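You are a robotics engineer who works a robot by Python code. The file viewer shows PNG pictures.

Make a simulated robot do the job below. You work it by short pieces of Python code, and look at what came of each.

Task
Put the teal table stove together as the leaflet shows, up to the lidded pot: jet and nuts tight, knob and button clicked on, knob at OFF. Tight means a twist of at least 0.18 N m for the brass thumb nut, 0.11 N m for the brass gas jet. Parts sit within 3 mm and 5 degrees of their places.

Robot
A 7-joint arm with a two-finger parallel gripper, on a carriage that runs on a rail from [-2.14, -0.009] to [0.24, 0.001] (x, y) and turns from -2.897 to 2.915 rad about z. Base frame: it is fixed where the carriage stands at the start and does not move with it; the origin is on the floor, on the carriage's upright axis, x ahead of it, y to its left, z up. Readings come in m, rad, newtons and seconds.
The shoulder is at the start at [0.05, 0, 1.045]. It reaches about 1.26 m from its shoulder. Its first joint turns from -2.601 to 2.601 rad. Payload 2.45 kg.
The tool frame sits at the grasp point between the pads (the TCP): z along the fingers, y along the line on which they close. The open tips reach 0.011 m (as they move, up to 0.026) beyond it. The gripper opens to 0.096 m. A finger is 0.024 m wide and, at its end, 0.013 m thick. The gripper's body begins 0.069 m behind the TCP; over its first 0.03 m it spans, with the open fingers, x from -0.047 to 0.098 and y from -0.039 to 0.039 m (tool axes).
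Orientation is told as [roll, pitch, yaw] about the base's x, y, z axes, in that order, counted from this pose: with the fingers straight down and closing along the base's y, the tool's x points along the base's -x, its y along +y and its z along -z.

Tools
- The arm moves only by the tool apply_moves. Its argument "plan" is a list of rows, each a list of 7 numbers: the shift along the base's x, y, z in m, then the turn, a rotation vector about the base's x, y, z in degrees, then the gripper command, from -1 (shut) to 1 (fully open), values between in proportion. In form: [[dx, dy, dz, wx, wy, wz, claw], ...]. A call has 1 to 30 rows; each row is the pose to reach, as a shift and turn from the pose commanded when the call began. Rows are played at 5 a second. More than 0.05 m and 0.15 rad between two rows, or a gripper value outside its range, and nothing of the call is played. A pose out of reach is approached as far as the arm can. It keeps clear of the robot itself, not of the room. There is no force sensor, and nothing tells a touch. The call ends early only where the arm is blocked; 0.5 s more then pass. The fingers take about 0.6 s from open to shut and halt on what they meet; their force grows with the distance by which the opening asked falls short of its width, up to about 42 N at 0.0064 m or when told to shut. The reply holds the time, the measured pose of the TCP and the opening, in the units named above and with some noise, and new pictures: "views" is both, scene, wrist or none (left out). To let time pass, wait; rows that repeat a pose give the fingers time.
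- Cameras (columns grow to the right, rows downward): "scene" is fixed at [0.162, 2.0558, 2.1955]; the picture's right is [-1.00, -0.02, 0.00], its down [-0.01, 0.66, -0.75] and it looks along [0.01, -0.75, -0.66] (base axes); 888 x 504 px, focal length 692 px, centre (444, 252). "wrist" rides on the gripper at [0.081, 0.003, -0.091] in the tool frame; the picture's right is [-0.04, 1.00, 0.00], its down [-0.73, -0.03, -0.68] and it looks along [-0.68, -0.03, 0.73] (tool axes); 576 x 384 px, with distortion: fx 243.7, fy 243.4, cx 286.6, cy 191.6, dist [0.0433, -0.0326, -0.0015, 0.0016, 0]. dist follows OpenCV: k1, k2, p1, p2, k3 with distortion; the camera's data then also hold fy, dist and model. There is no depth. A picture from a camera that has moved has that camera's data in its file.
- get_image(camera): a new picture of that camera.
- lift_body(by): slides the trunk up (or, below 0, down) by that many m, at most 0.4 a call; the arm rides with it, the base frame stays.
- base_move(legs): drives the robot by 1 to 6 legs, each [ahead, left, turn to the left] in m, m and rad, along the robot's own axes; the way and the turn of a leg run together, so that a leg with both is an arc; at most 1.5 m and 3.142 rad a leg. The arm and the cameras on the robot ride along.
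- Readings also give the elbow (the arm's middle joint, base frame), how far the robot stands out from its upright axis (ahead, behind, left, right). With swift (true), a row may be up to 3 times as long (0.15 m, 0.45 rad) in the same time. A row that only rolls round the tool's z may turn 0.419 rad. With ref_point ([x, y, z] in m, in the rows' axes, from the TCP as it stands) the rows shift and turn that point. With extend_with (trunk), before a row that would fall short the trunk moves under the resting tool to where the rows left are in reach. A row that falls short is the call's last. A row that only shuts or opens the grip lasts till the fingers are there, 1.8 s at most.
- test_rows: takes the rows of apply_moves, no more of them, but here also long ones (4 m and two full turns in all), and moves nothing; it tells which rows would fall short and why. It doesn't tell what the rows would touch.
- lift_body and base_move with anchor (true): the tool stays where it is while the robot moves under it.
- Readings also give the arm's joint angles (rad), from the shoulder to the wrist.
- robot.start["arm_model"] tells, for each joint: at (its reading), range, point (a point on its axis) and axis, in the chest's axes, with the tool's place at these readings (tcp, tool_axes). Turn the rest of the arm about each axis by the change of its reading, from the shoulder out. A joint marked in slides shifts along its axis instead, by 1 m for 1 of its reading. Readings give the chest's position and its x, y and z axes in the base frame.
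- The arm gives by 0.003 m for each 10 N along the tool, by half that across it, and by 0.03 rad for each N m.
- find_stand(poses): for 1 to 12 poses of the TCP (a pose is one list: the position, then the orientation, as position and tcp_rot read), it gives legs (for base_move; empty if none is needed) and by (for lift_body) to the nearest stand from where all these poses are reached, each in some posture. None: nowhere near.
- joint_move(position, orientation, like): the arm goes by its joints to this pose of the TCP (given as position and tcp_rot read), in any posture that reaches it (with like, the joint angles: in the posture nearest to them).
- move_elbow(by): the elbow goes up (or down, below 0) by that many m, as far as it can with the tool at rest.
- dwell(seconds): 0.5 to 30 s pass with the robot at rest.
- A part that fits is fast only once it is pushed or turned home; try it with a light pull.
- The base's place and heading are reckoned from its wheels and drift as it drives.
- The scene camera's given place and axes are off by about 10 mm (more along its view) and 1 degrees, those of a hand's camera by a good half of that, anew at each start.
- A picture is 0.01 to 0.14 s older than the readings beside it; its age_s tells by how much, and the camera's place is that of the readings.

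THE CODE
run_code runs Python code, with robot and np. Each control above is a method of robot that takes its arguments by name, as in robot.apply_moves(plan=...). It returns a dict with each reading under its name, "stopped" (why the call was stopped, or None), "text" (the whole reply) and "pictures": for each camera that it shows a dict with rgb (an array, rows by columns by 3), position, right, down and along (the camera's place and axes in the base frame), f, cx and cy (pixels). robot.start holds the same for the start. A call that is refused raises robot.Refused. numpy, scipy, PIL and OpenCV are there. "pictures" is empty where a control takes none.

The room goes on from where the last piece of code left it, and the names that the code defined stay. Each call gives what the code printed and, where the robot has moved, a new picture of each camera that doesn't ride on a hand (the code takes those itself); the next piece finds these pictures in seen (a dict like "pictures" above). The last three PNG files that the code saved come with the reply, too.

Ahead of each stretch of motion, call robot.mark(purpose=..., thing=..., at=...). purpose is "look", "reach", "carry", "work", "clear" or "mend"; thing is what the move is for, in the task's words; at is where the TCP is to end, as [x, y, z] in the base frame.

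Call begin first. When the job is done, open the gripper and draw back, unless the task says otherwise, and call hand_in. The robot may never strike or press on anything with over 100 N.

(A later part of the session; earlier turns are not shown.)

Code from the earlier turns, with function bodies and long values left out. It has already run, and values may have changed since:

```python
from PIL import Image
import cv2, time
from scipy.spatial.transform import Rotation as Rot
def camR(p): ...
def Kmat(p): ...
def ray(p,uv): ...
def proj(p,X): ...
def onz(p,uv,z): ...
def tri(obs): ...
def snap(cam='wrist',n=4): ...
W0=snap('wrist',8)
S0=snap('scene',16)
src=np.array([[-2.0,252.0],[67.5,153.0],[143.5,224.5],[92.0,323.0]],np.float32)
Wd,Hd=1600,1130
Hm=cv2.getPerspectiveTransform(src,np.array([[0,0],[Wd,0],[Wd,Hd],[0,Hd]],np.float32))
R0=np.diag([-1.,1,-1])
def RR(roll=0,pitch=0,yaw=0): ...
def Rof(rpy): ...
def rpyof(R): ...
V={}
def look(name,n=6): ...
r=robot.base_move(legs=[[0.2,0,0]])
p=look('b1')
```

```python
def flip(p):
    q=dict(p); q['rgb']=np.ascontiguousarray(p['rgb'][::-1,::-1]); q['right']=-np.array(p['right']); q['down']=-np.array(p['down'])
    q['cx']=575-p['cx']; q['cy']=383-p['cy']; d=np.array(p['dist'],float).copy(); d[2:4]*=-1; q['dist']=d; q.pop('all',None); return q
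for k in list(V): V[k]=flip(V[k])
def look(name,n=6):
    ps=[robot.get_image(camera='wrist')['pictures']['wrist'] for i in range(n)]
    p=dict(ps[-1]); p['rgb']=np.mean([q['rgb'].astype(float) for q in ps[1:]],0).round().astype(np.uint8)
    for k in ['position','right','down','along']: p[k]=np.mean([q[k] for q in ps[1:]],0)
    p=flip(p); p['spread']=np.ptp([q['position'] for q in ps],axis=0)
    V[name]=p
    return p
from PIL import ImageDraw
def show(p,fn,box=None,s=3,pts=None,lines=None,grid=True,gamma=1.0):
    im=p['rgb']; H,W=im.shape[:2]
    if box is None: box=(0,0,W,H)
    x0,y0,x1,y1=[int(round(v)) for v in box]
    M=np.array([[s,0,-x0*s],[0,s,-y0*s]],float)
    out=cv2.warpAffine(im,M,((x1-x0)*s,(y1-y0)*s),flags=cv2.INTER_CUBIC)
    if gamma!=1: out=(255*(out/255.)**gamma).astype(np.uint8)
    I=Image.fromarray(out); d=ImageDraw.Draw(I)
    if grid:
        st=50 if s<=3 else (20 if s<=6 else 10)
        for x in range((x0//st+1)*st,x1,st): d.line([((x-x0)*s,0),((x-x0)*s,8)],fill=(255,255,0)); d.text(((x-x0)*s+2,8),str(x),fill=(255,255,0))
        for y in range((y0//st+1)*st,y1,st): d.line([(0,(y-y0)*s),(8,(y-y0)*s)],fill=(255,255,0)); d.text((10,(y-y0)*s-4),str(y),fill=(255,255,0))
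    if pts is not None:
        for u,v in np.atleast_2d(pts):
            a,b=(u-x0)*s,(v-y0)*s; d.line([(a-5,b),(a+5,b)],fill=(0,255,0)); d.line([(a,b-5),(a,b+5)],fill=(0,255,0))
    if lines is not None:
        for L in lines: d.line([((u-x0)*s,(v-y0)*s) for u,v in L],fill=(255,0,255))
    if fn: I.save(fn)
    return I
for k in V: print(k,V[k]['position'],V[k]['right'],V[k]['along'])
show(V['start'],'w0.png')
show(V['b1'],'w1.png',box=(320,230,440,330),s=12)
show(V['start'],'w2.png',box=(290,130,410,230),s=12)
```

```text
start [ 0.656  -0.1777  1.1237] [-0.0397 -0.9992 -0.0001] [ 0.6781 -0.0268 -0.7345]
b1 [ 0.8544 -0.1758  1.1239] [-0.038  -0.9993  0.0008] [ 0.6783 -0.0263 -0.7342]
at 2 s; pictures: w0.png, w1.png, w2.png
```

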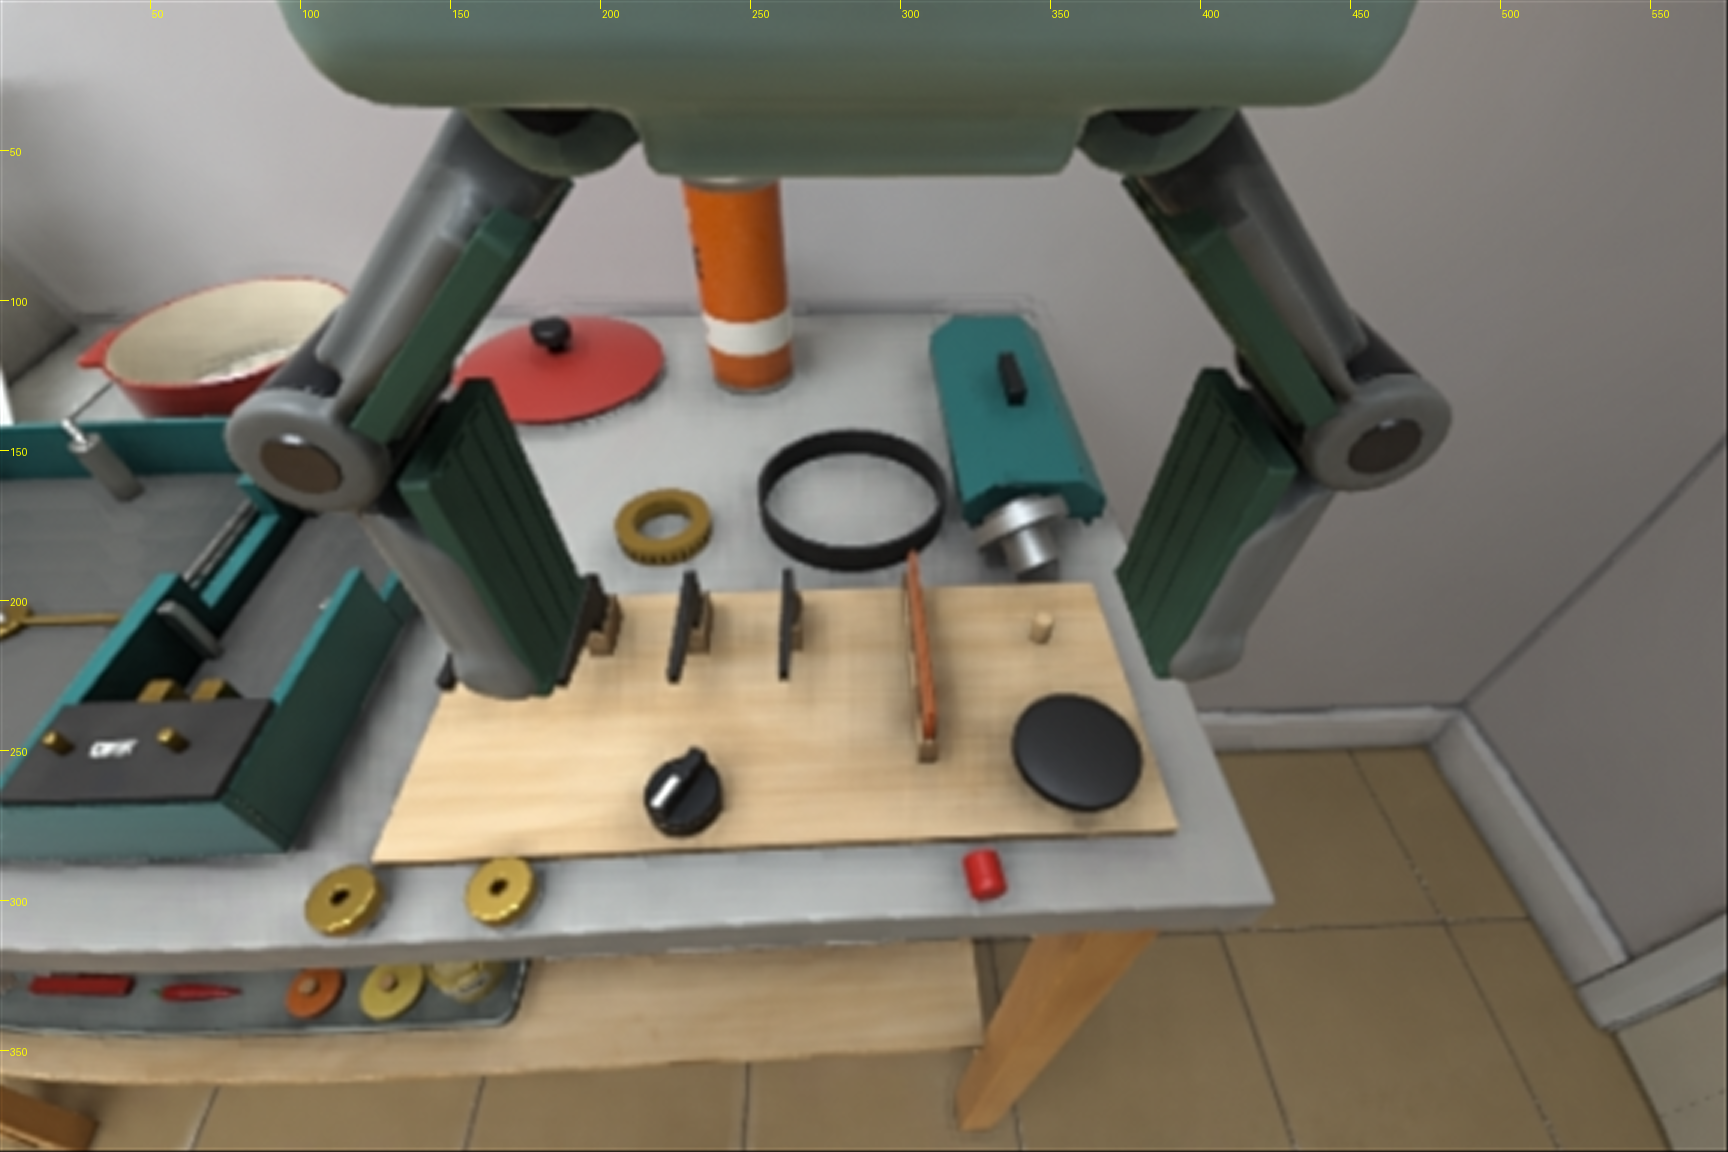

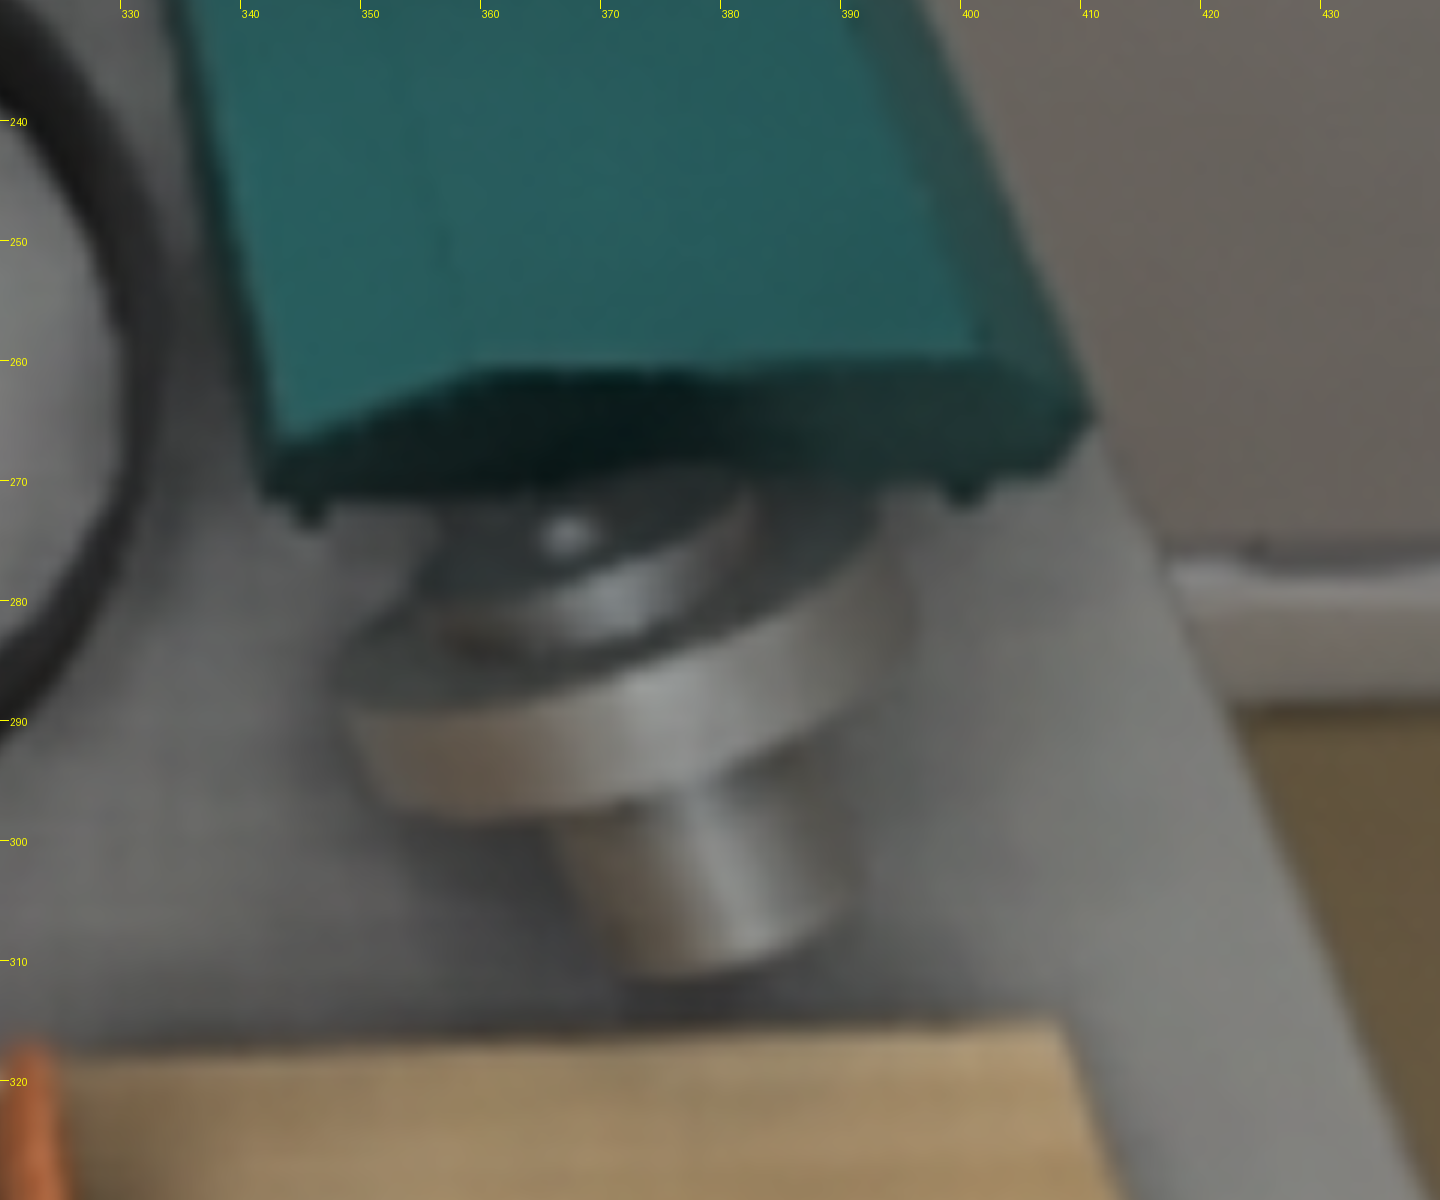

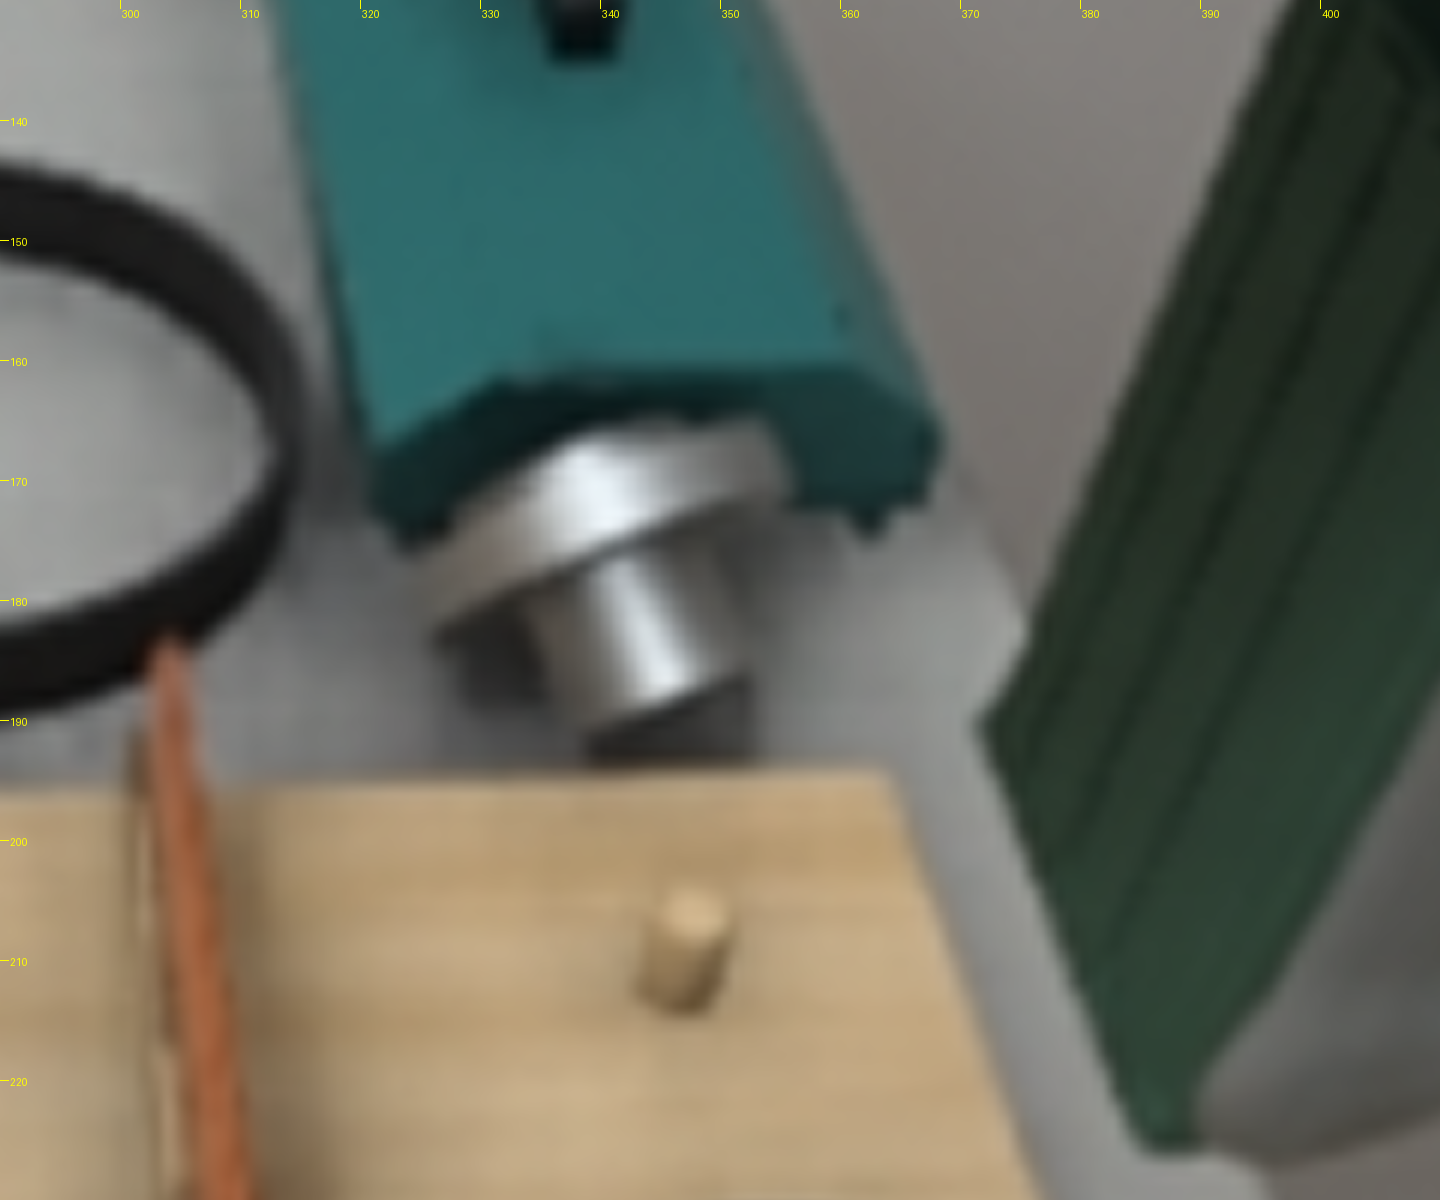

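```python
A,B=V['start'],V['b1']
for n,a,b in [('peg top',(347.5,206),(388.6,354.5)),('board corner',(364,194.2),(408.3,315)),('cover corner R',(360.5,160.5),(402.3,259.7)),('cover cornerL',(331,161.5),(359.5,261)),('cover foot',(362.3,175),(400.3,272.3)),('brass ring',(221,173),(200,276)),('can bottom',(251,130.5),(246,192))]:
    print(n,tri([(A,a),(B,b)]))
show(A,'w0.png',box=(300,265,360,315),s=20)
Image.fromarray(S0['rgb'][95:145,210:300]).resize((1440,800),Image.BICUBIC).save('s1.png')
show(A,'w1.png',box=(200,235,260,285),s=20,gamma=0.7)
```

```text
peg top (array([ 0.9004, -0.2822,  0.8204]), [np.float64(3.1189400152934523e-06), np.float64(3.118940015466701e-06)])
board corner (array([ 0.9423, -0.3247,  0.8009]), [np.float64(0.0009635591396521282), np.float64(0.0009635591396521017)])
cover corner R (array([ 0.9984, -0.3261,  0.8322]), [np.float64(0.0018836695744364868), np.float64(0.001883669574436648)])
cover cornerL (array([ 0.9993, -0.2717,  0.8306]), [np.float64(0.0016638083939213516), np.float64(0.001663808393921479)])
cover foot (array([ 0.9989, -0.3373,  0.7941]), [np.float64(0.0010724837965849297), np.float64(0.0010724837965849032)])
brass ring (array([ 0.9967, -0.0652,  0.8109]), [np.float64(0.00017784137814510204), np.float64(0.00017784137814514717)])
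can bottom (array([ 1.159 , -0.1095,  0.7959]), [np.float64(0.0006143885490120246), np.float64(0.0006143885490120692)])
at 2 s; pictures: w0.png, s1.png, w1.png
```

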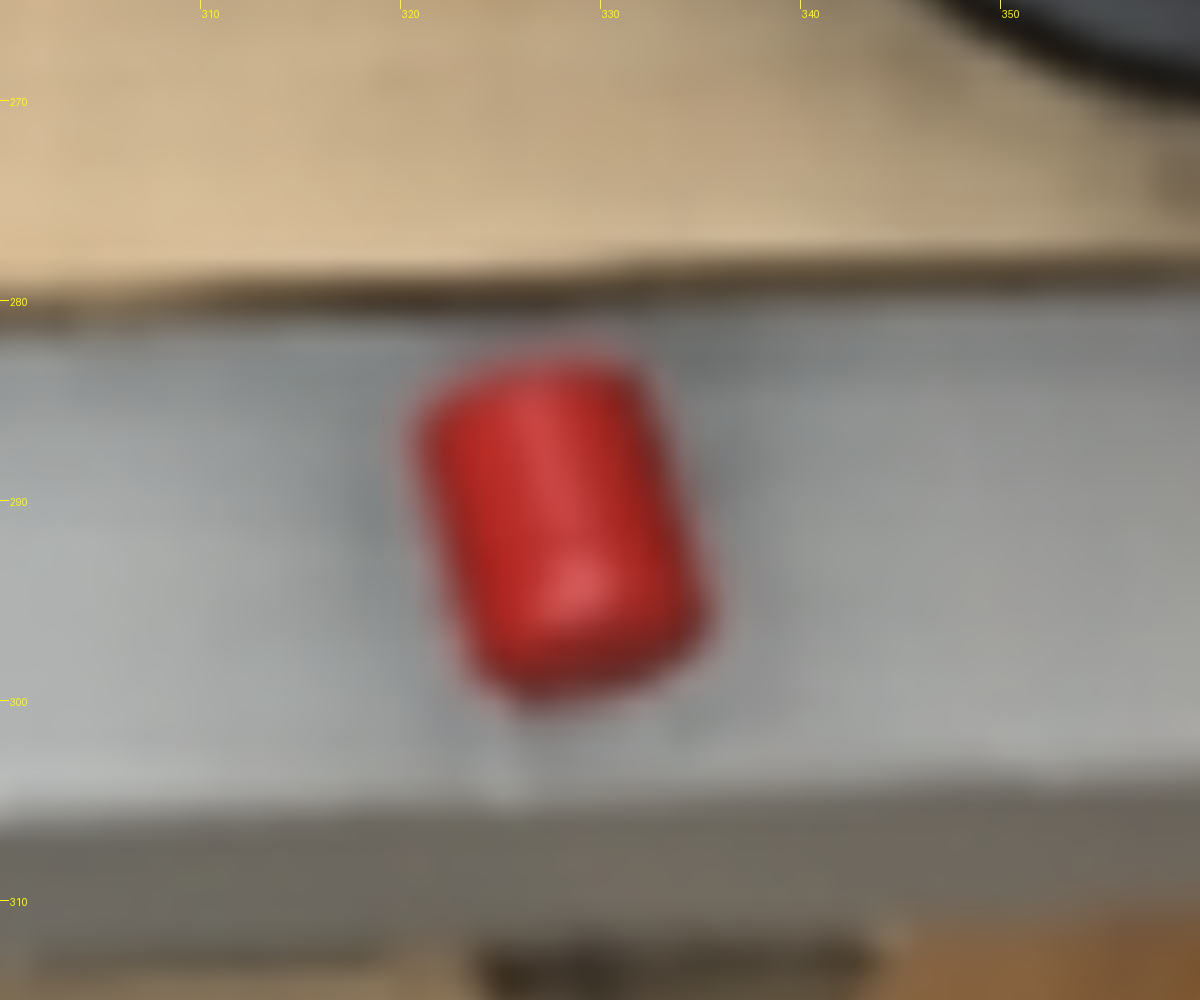

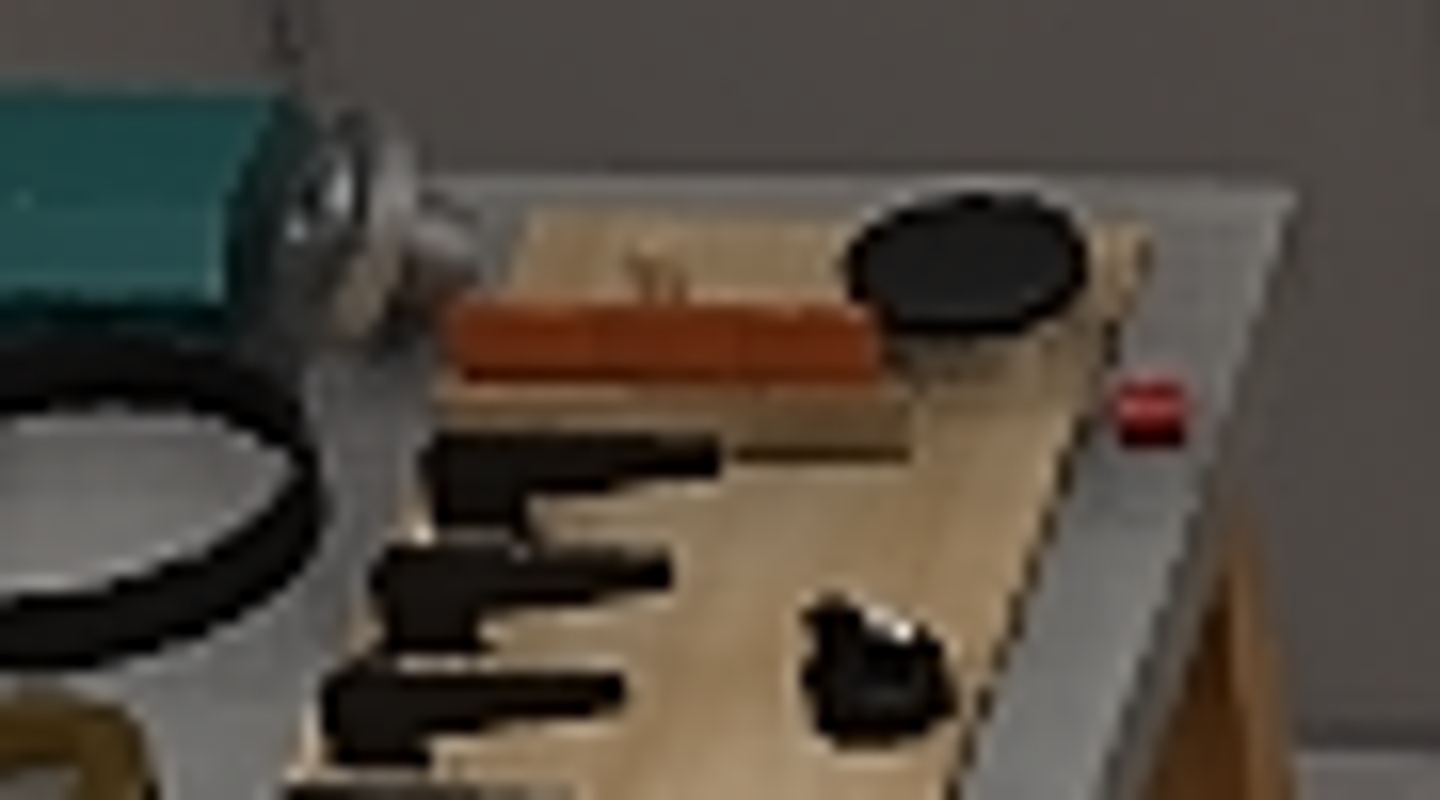

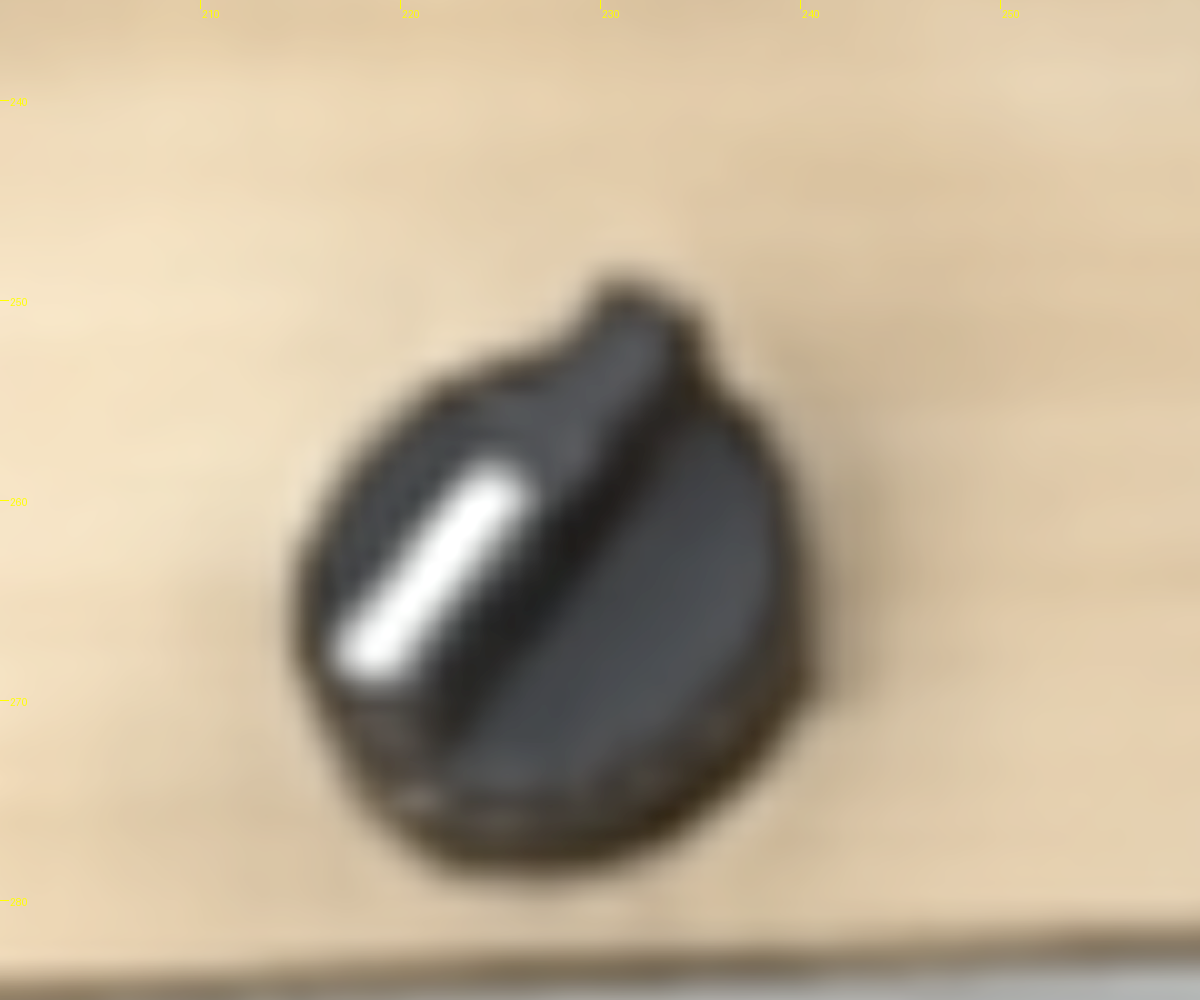

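```python
from scipy.optimize import least_squares
zt=0.795
pts=[(onz(A,(424.5,300),zt),(290.7,107.0)),(onz(A,(328,291),zt+0.007),(281.9,120.8)),(onz(A,(166,295.5),zt+0.01),(271,149.3)),(onz(A,(113,299),zt+0.01),(268,159.3)),
 (np.array([0.9967,-0.0652,0.8109]),(211.3,143.3)),(np.array([0.9004,-0.2822,0.8204]),(251,111)),(np.array([1.19,-0.112,0.796]),(163.3,138)),
 (np.array([0.7375,-0.181,1.033]),(279.3,76.5))]
def adj(p,x):
    q=dict(p); Rm=Rot.from_rotvec(x[:3]).as_matrix()@camR(p); q['right'],q['down'],q['along']=Rm.T; q['position']=np.array(p['position'])+x[3:]; return q
def f(x):
    q=adj(S0,x); return np.r_[np.concatenate([proj(q,X)[0]-uv for X,uv in pts]),x[3:]/0.01,x[:3]/0.017]
s=least_squares(f,np.zeros(6)); print(s.x,s.fun); SCx=s.x; SC=adj(S0,s.x)
for X,uv in pts: print(X)
for uv in [(143.5,224.5),(92,323),(217,327),(21,324),(124,278),(209,289),(239,236),(157,224),(239,223)]:
    print(uv,onz(SC,uv,zt))
bl=onz(SC,(92,323),zt); br=onz(SC,(143.5,224.5),zt)
o,d=ray(SC,(67.5,153)); e=(bl-br)/np.linalg.norm(bl-br); t=((br-o)@e)/(d@e); tr=o+t*d; print(tr,np.linalg.norm(tr-br),np.linalg.norm(bl-br))
```

```text
[ 0.0059  0.0133 -0.0095 -0.0038  0.0105  0.0039] [ 0.2107 -0.2132 -0.2047  0.8223 -0.5138  1.6779 -0.6952  1.8747  0.4602 -0.315  -0.2553 -0.6235  0.1359  0.681   0.9952 -3.7339 -0.3817  1.048
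  0.3896  0.3472  0.7852 -0.5568]
[ 0.7621 -0.3576  0.795 ]
[ 0.7751 -0.2339  0.802 ]
[ 0.7776 -0.028   0.805 ]
[0.7763 0.0365 0.805 ]
[ 0.9967 -0.0652  0.8109]
[ 0.9004 -0.2822  0.8204]
[ 1.19  -0.112  0.796]
[ 0.7375 -0.181   1.033 ]
(143.5, 224.5) [1.1003 0.3827 0.795 ]
(92, 323) [1.1012 0.802  0.795 ]
(217, 327) [0.7611 0.8101 0.795 ]
(21, 324) [1.2897 0.8092 0.795 ]
(124, 278) [1.0765 0.6258 0.795 ]
(209, 289) [0.8201 0.6658 0.795 ]
(239, 236) [0.7878 0.4317 0.795 ]
(157, 224) [1.0588 0.3793 0.795 ]
(239, 223) [0.8022 0.3684 0.795 ]
[1.2476 0.3824 1.0607] 0.3038178131381342 0.41925139442959136
at 2 s; pictures: none, as the robot has not moved
```

```python
# nominal camera-in-tool from the start reading
def rawR(p): return camR(p)
RCn=Rof([0,0,0]).T@camR(V['start'])       # flipped camera axes in the tool frame (nominal)
U,_,Vt=np.linalg.svd(RCn); RCn=U@Vt
TCn=np.array([0.081,0.003,-0.091])
def toolpose(p):
    R=camR(p)@RCn.T; U,_,Vt=np.linalg.svd(R); R=U@Vt
    return np.array(p['position'])-R@TCn, R
print(toolpose(V['start'])[0],toolpose(V['b1'])[0],rpyof(toolpose(V['b1'])[1]))
CMD={'p':toolpose(V['b1'])[0],'R':toolpose(V['b1'])[1],'g':1.0}
LOG=[]
def gof(w): return float(np.clip(w/0.096*2-1,-1,1))
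def mkrows(wps,start=None):
    # wps: dicts p,R,g,v(step m/row),w(step rad/row),n
    c=dict(start or CMD); out=[]
    for wp in wps:
        p=np.array(wp.get('p',c['p']),float); R=wp.get('R',c['R']); g=wp.get('g',c['g'])
        rv=Rot.from_matrix(R@c['R'].T).as_rotvec()
        if 'rv' in wp: rv=np.array(wp['rv'],float); R=Rot.from_rotvec(rv).as_matrix()@c['R']
        n=max(1,int(np.ceil(np.linalg.norm(p-c['p'])/wp.get('v',0.045)-1e-9)),int(np.ceil(np.linalg.norm(rv)/wp.get('w',0.14)-1e-9)),wp.get('n',1))
        for i in range(1,n+1):
            t=i/n
            out.append((c['p']+(p-c['p'])*t,Rot.from_rotvec(rv*t).as_matrix()@c['R'],c['g']+(g-c['g'])*t))
        c={'p':p,'R':R,'g':g}
    return out
def rel(rows):
    return [[*map(float,(p-CMD['p'])),*map(float,np.degrees(Rot.from_matrix(R@CMD['R'].T).as_rotvec())),float(np.clip(g,-1,1))] for p,R,g in rows]
def play(rows,quiet=False,**kw):
    r=None
    k=int(np.ceil(len(rows)/30)); m=int(np.ceil(len(rows)/k))
    for i in range(0,len(rows),m):
        ch=rows[i:i+m]
        r=robot.apply_moves(plan=rel(ch),**kw)
        CMD.update(p=ch[-1][0],R=ch[-1][1],g=ch[-1][2]); LOG.append((dict(CMD),r))
        if r['stopped']:
            print('STOPPED',r['text']); return r
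    if not quiet: print('t',r['time_s'],'cmd',CMD['p'],np.degrees(rpyof(CMD['R'])).round(2),'read',r['position'],np.degrees(r['tcp_rot']).round(2),'w',r['grip_width'],'q',r['joint angles'])
    return r
def go(*wps,**kw): return play(mkrows(wps),**kw)
def test(*wps):
    rows=mkrows([dict(w,v=w.get('v',0.2),w=w.get('w',0.5)) for w in wps]); 
    if len(rows)>30: rows=[rows[int(round(i))] for i in np.linspace(0,len(rows)-1,30)]
    print(robot.test_rows(plan=rel(rows))['text'])
def rep(p):
    tp,tR=toolpose(p); print('cam-derived',tp,np.degrees(rpyof(tR)).round(2),'minus cmd mm',((tp-CMD['p'])*1000).round(2),'deg',np.degrees(Rot.from_matrix(tR@CMD['R'].T).as_rotvec()).round(2),'spread',p['spread'])
Rl=RR(0,-18,0); caml=np.array([1.239,0.592,1.046])+0.225*np.array([-0.875,0,0.485]); Pl=caml-Rl@TCn; print(Pl)
test(dict(p=[0.87,0.14,0.99],R=RR()),dict(p=Pl,R=Rl))
robot.mark(purpose='look',thing='stove body and leaflet',at=[0.87,0.14,0.99])
go(dict(p=[0.87,0.14,0.99],R=RR()))
p=look('st1'); rep(p); show(p,'w0.png')
```

```text
[ 0.737  -0.1807  1.0327] [ 0.9354 -0.1787  1.0329] [-0.001  -0.0003  0.0018]
[1.1473 0.589  1.0936]
every row is in reach
t 3.9 cmd [0.87 0.14 0.99] [-0.  0.  0.] read [0.8682, 0.1399, 0.9893] [-0.23  0.    0.06] w 0.0958 q [-0.218, 1.819, 0.075, 0.12, -0.003, -1.819, 0.22]
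cam-derived [0.8678 0.141  0.989 ] [-0.16 -0.07  0.08] minus cmd mm [-2.19  0.96 -1.  ] deg [-0.16 -0.07  0.08] spread [0. 0. 0.]
at 4 s; pictures: scene, w0.png
```

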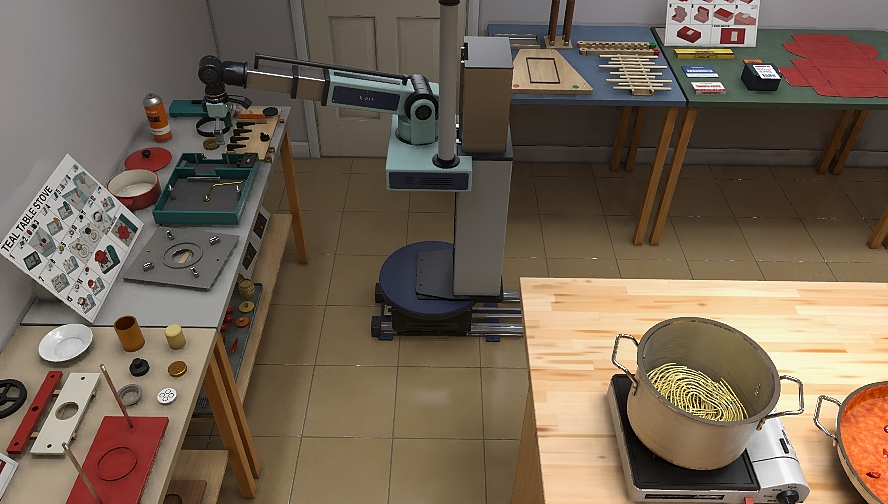

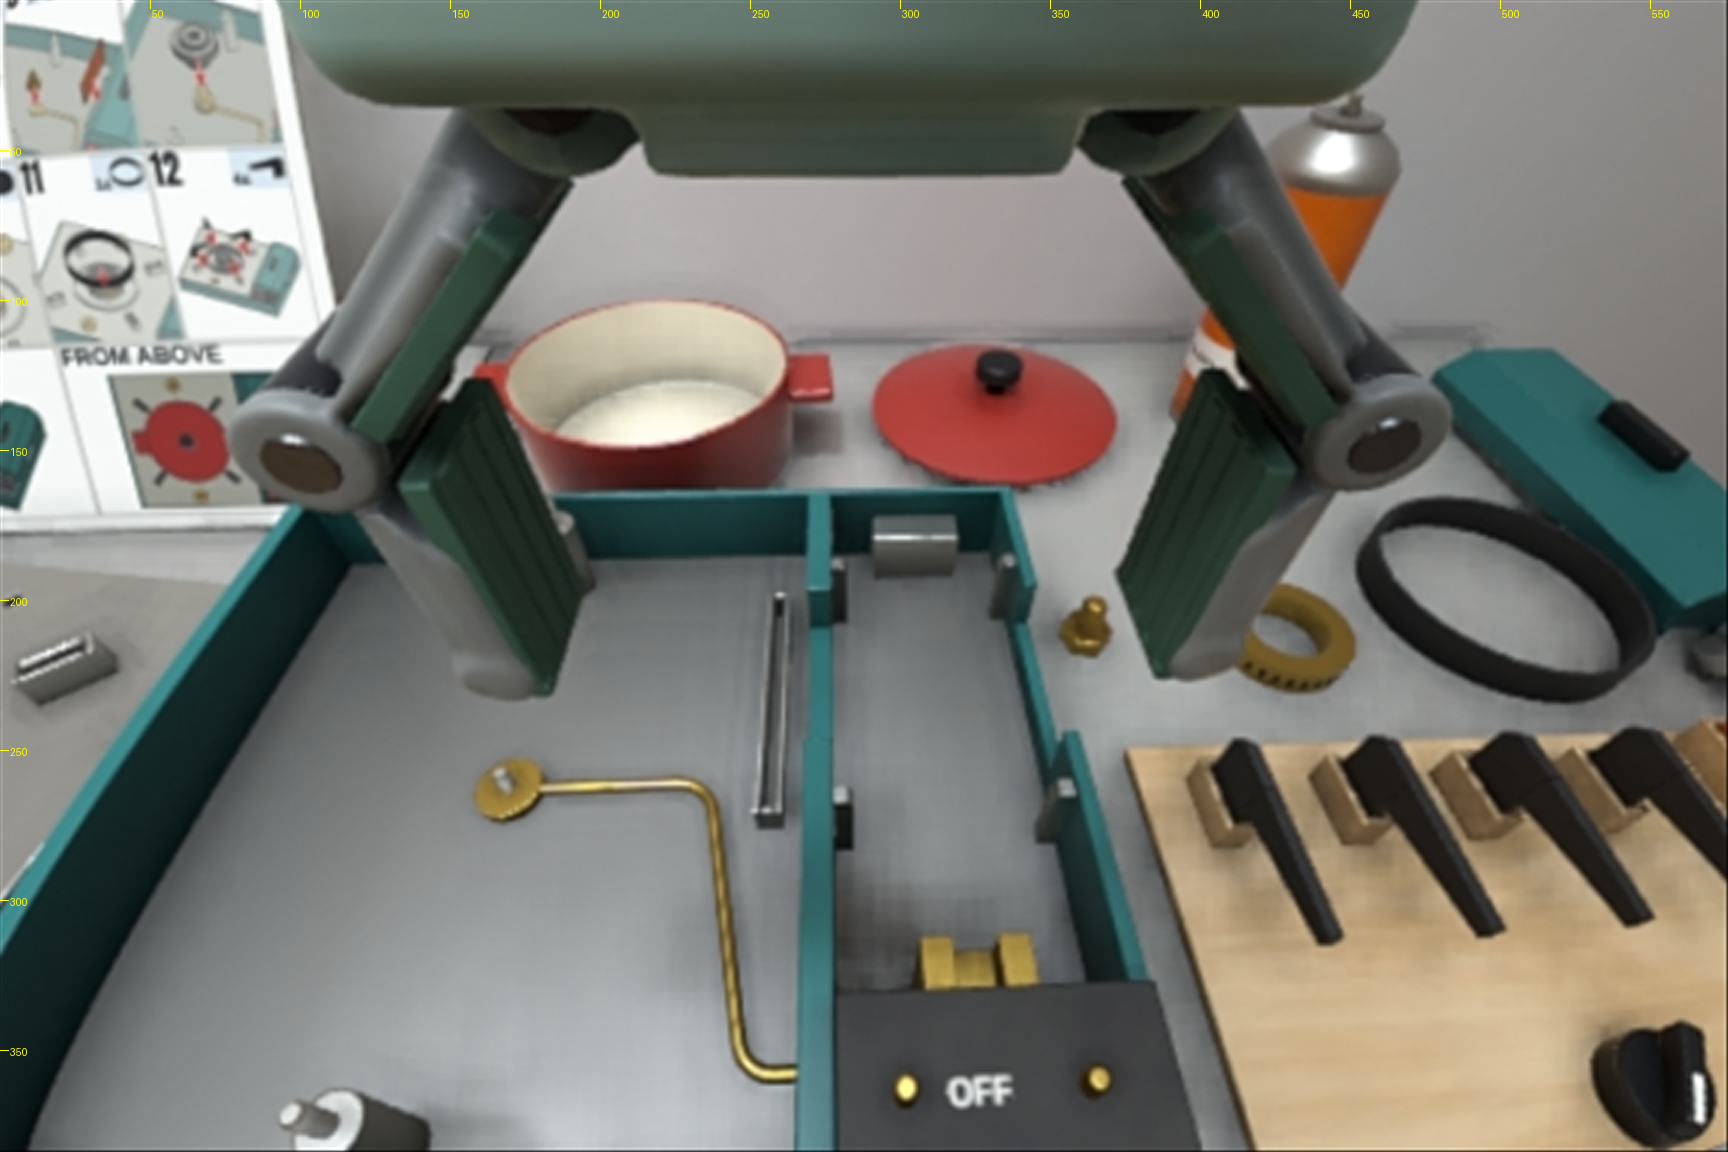

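```python
robot.mark(purpose='look',thing='leaflet',at=list(map(float,Pl)))
go(dict(p=[1.0,0.42,1.06],R=RR(0,-10,0)),dict(p=Pl,R=Rl))
p=look('leaf',12); rep(p); show(p,'w0.png')
```

```text
t 7.2 cmd [1.1473 0.589  1.0936] [  0. -18.   0.] read [1.1508, 0.5882, 1.0919] [ -0.29 -17.76  -0.11] w 0.0958 q [-0.611, 1.813, 0.295, 0.298, -0.182, -1.56, 0.593]
cam-derived [1.1501 0.5896 1.0921] [ -0.32 -17.91  -0.04] minus cmd mm [ 2.87  0.62 -1.48] deg [-0.3   0.09 -0.14] spread [0. 0. 0.]
at 7 s; pictures: scene, w0.png
```

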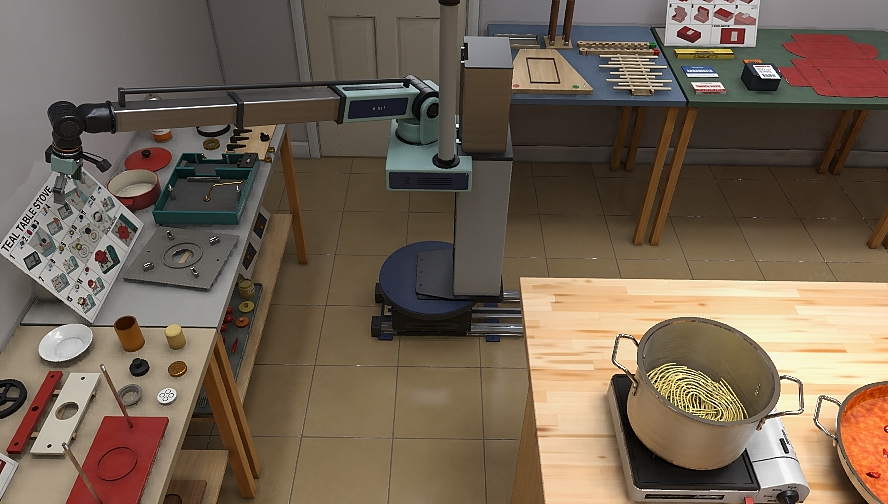

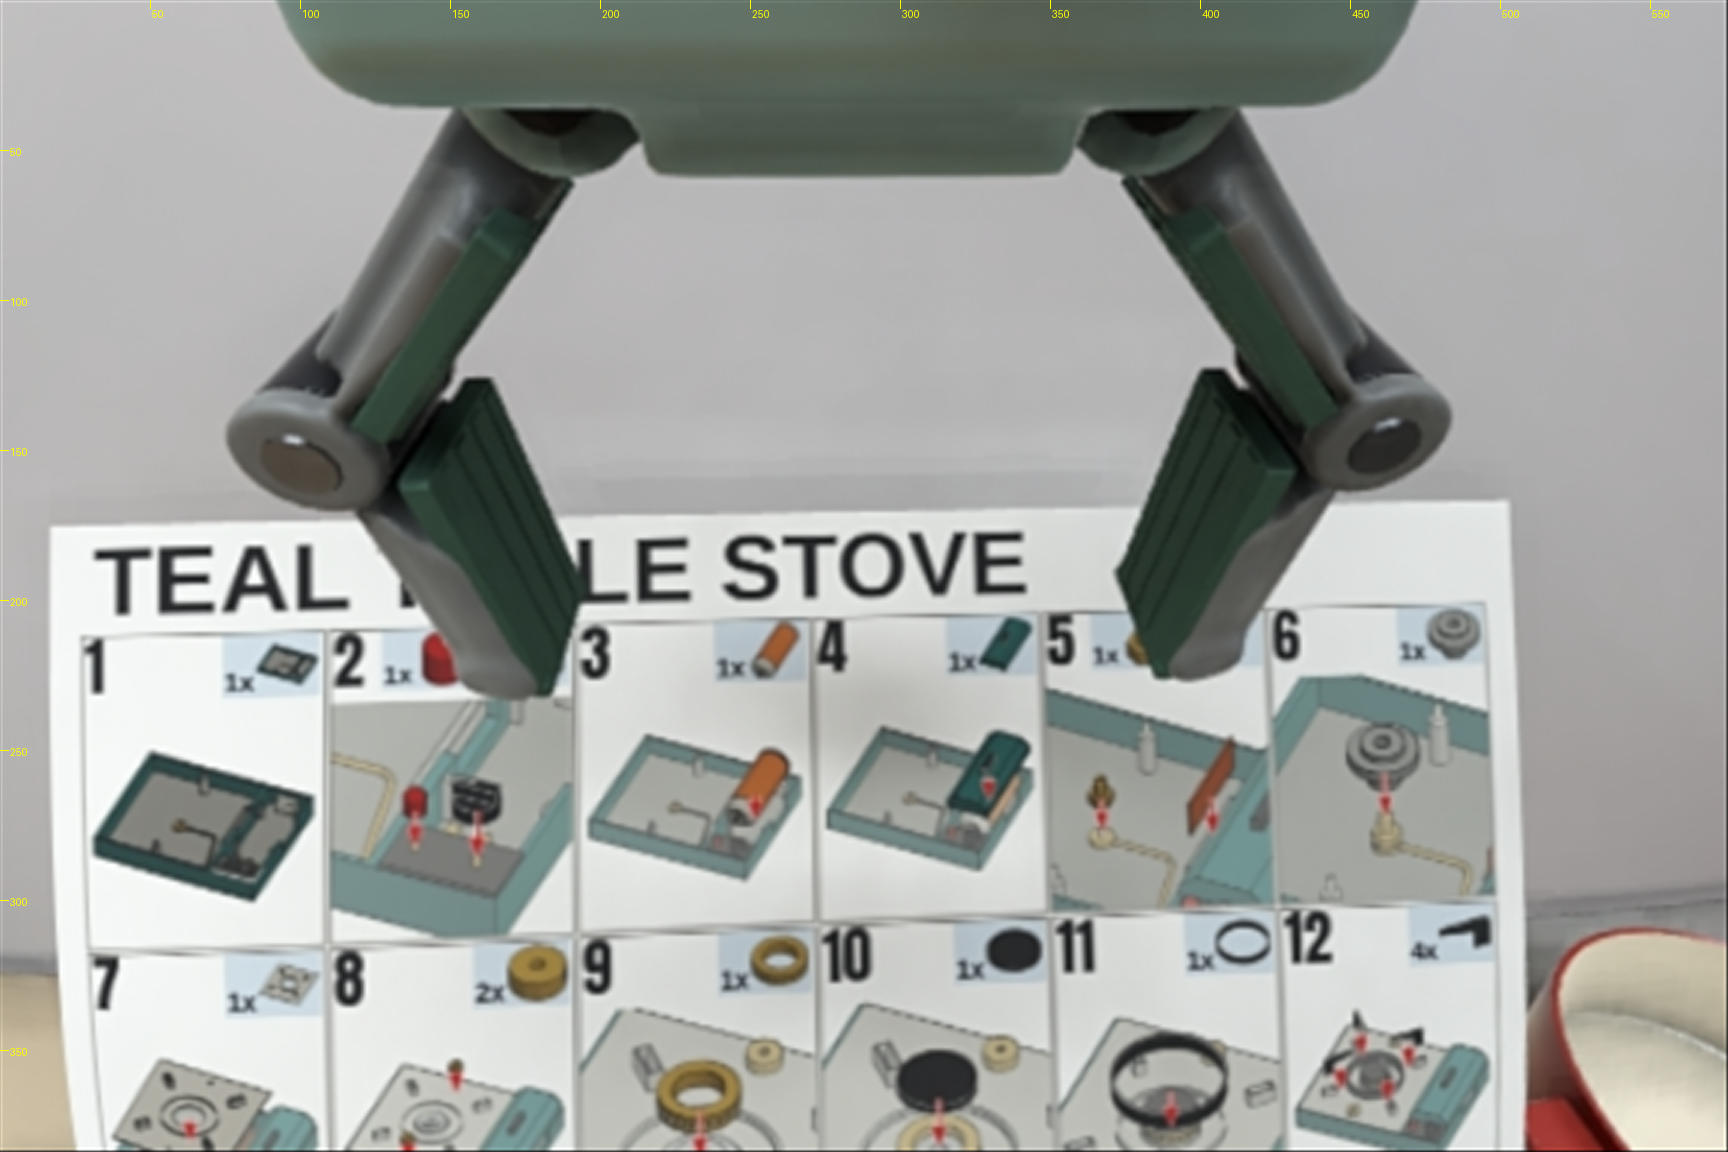

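```python
p=V['leaf']
show(p,'w0.png',box=(105,205,275,315),s=10)
show(p,'w1.png',box=(265,200,505,310),s=7)
show(p,'w2.png',box=(340,295,510,384),s=10)
```

```text
at 7 s; pictures: w0.png, w1.png, w2.png
```

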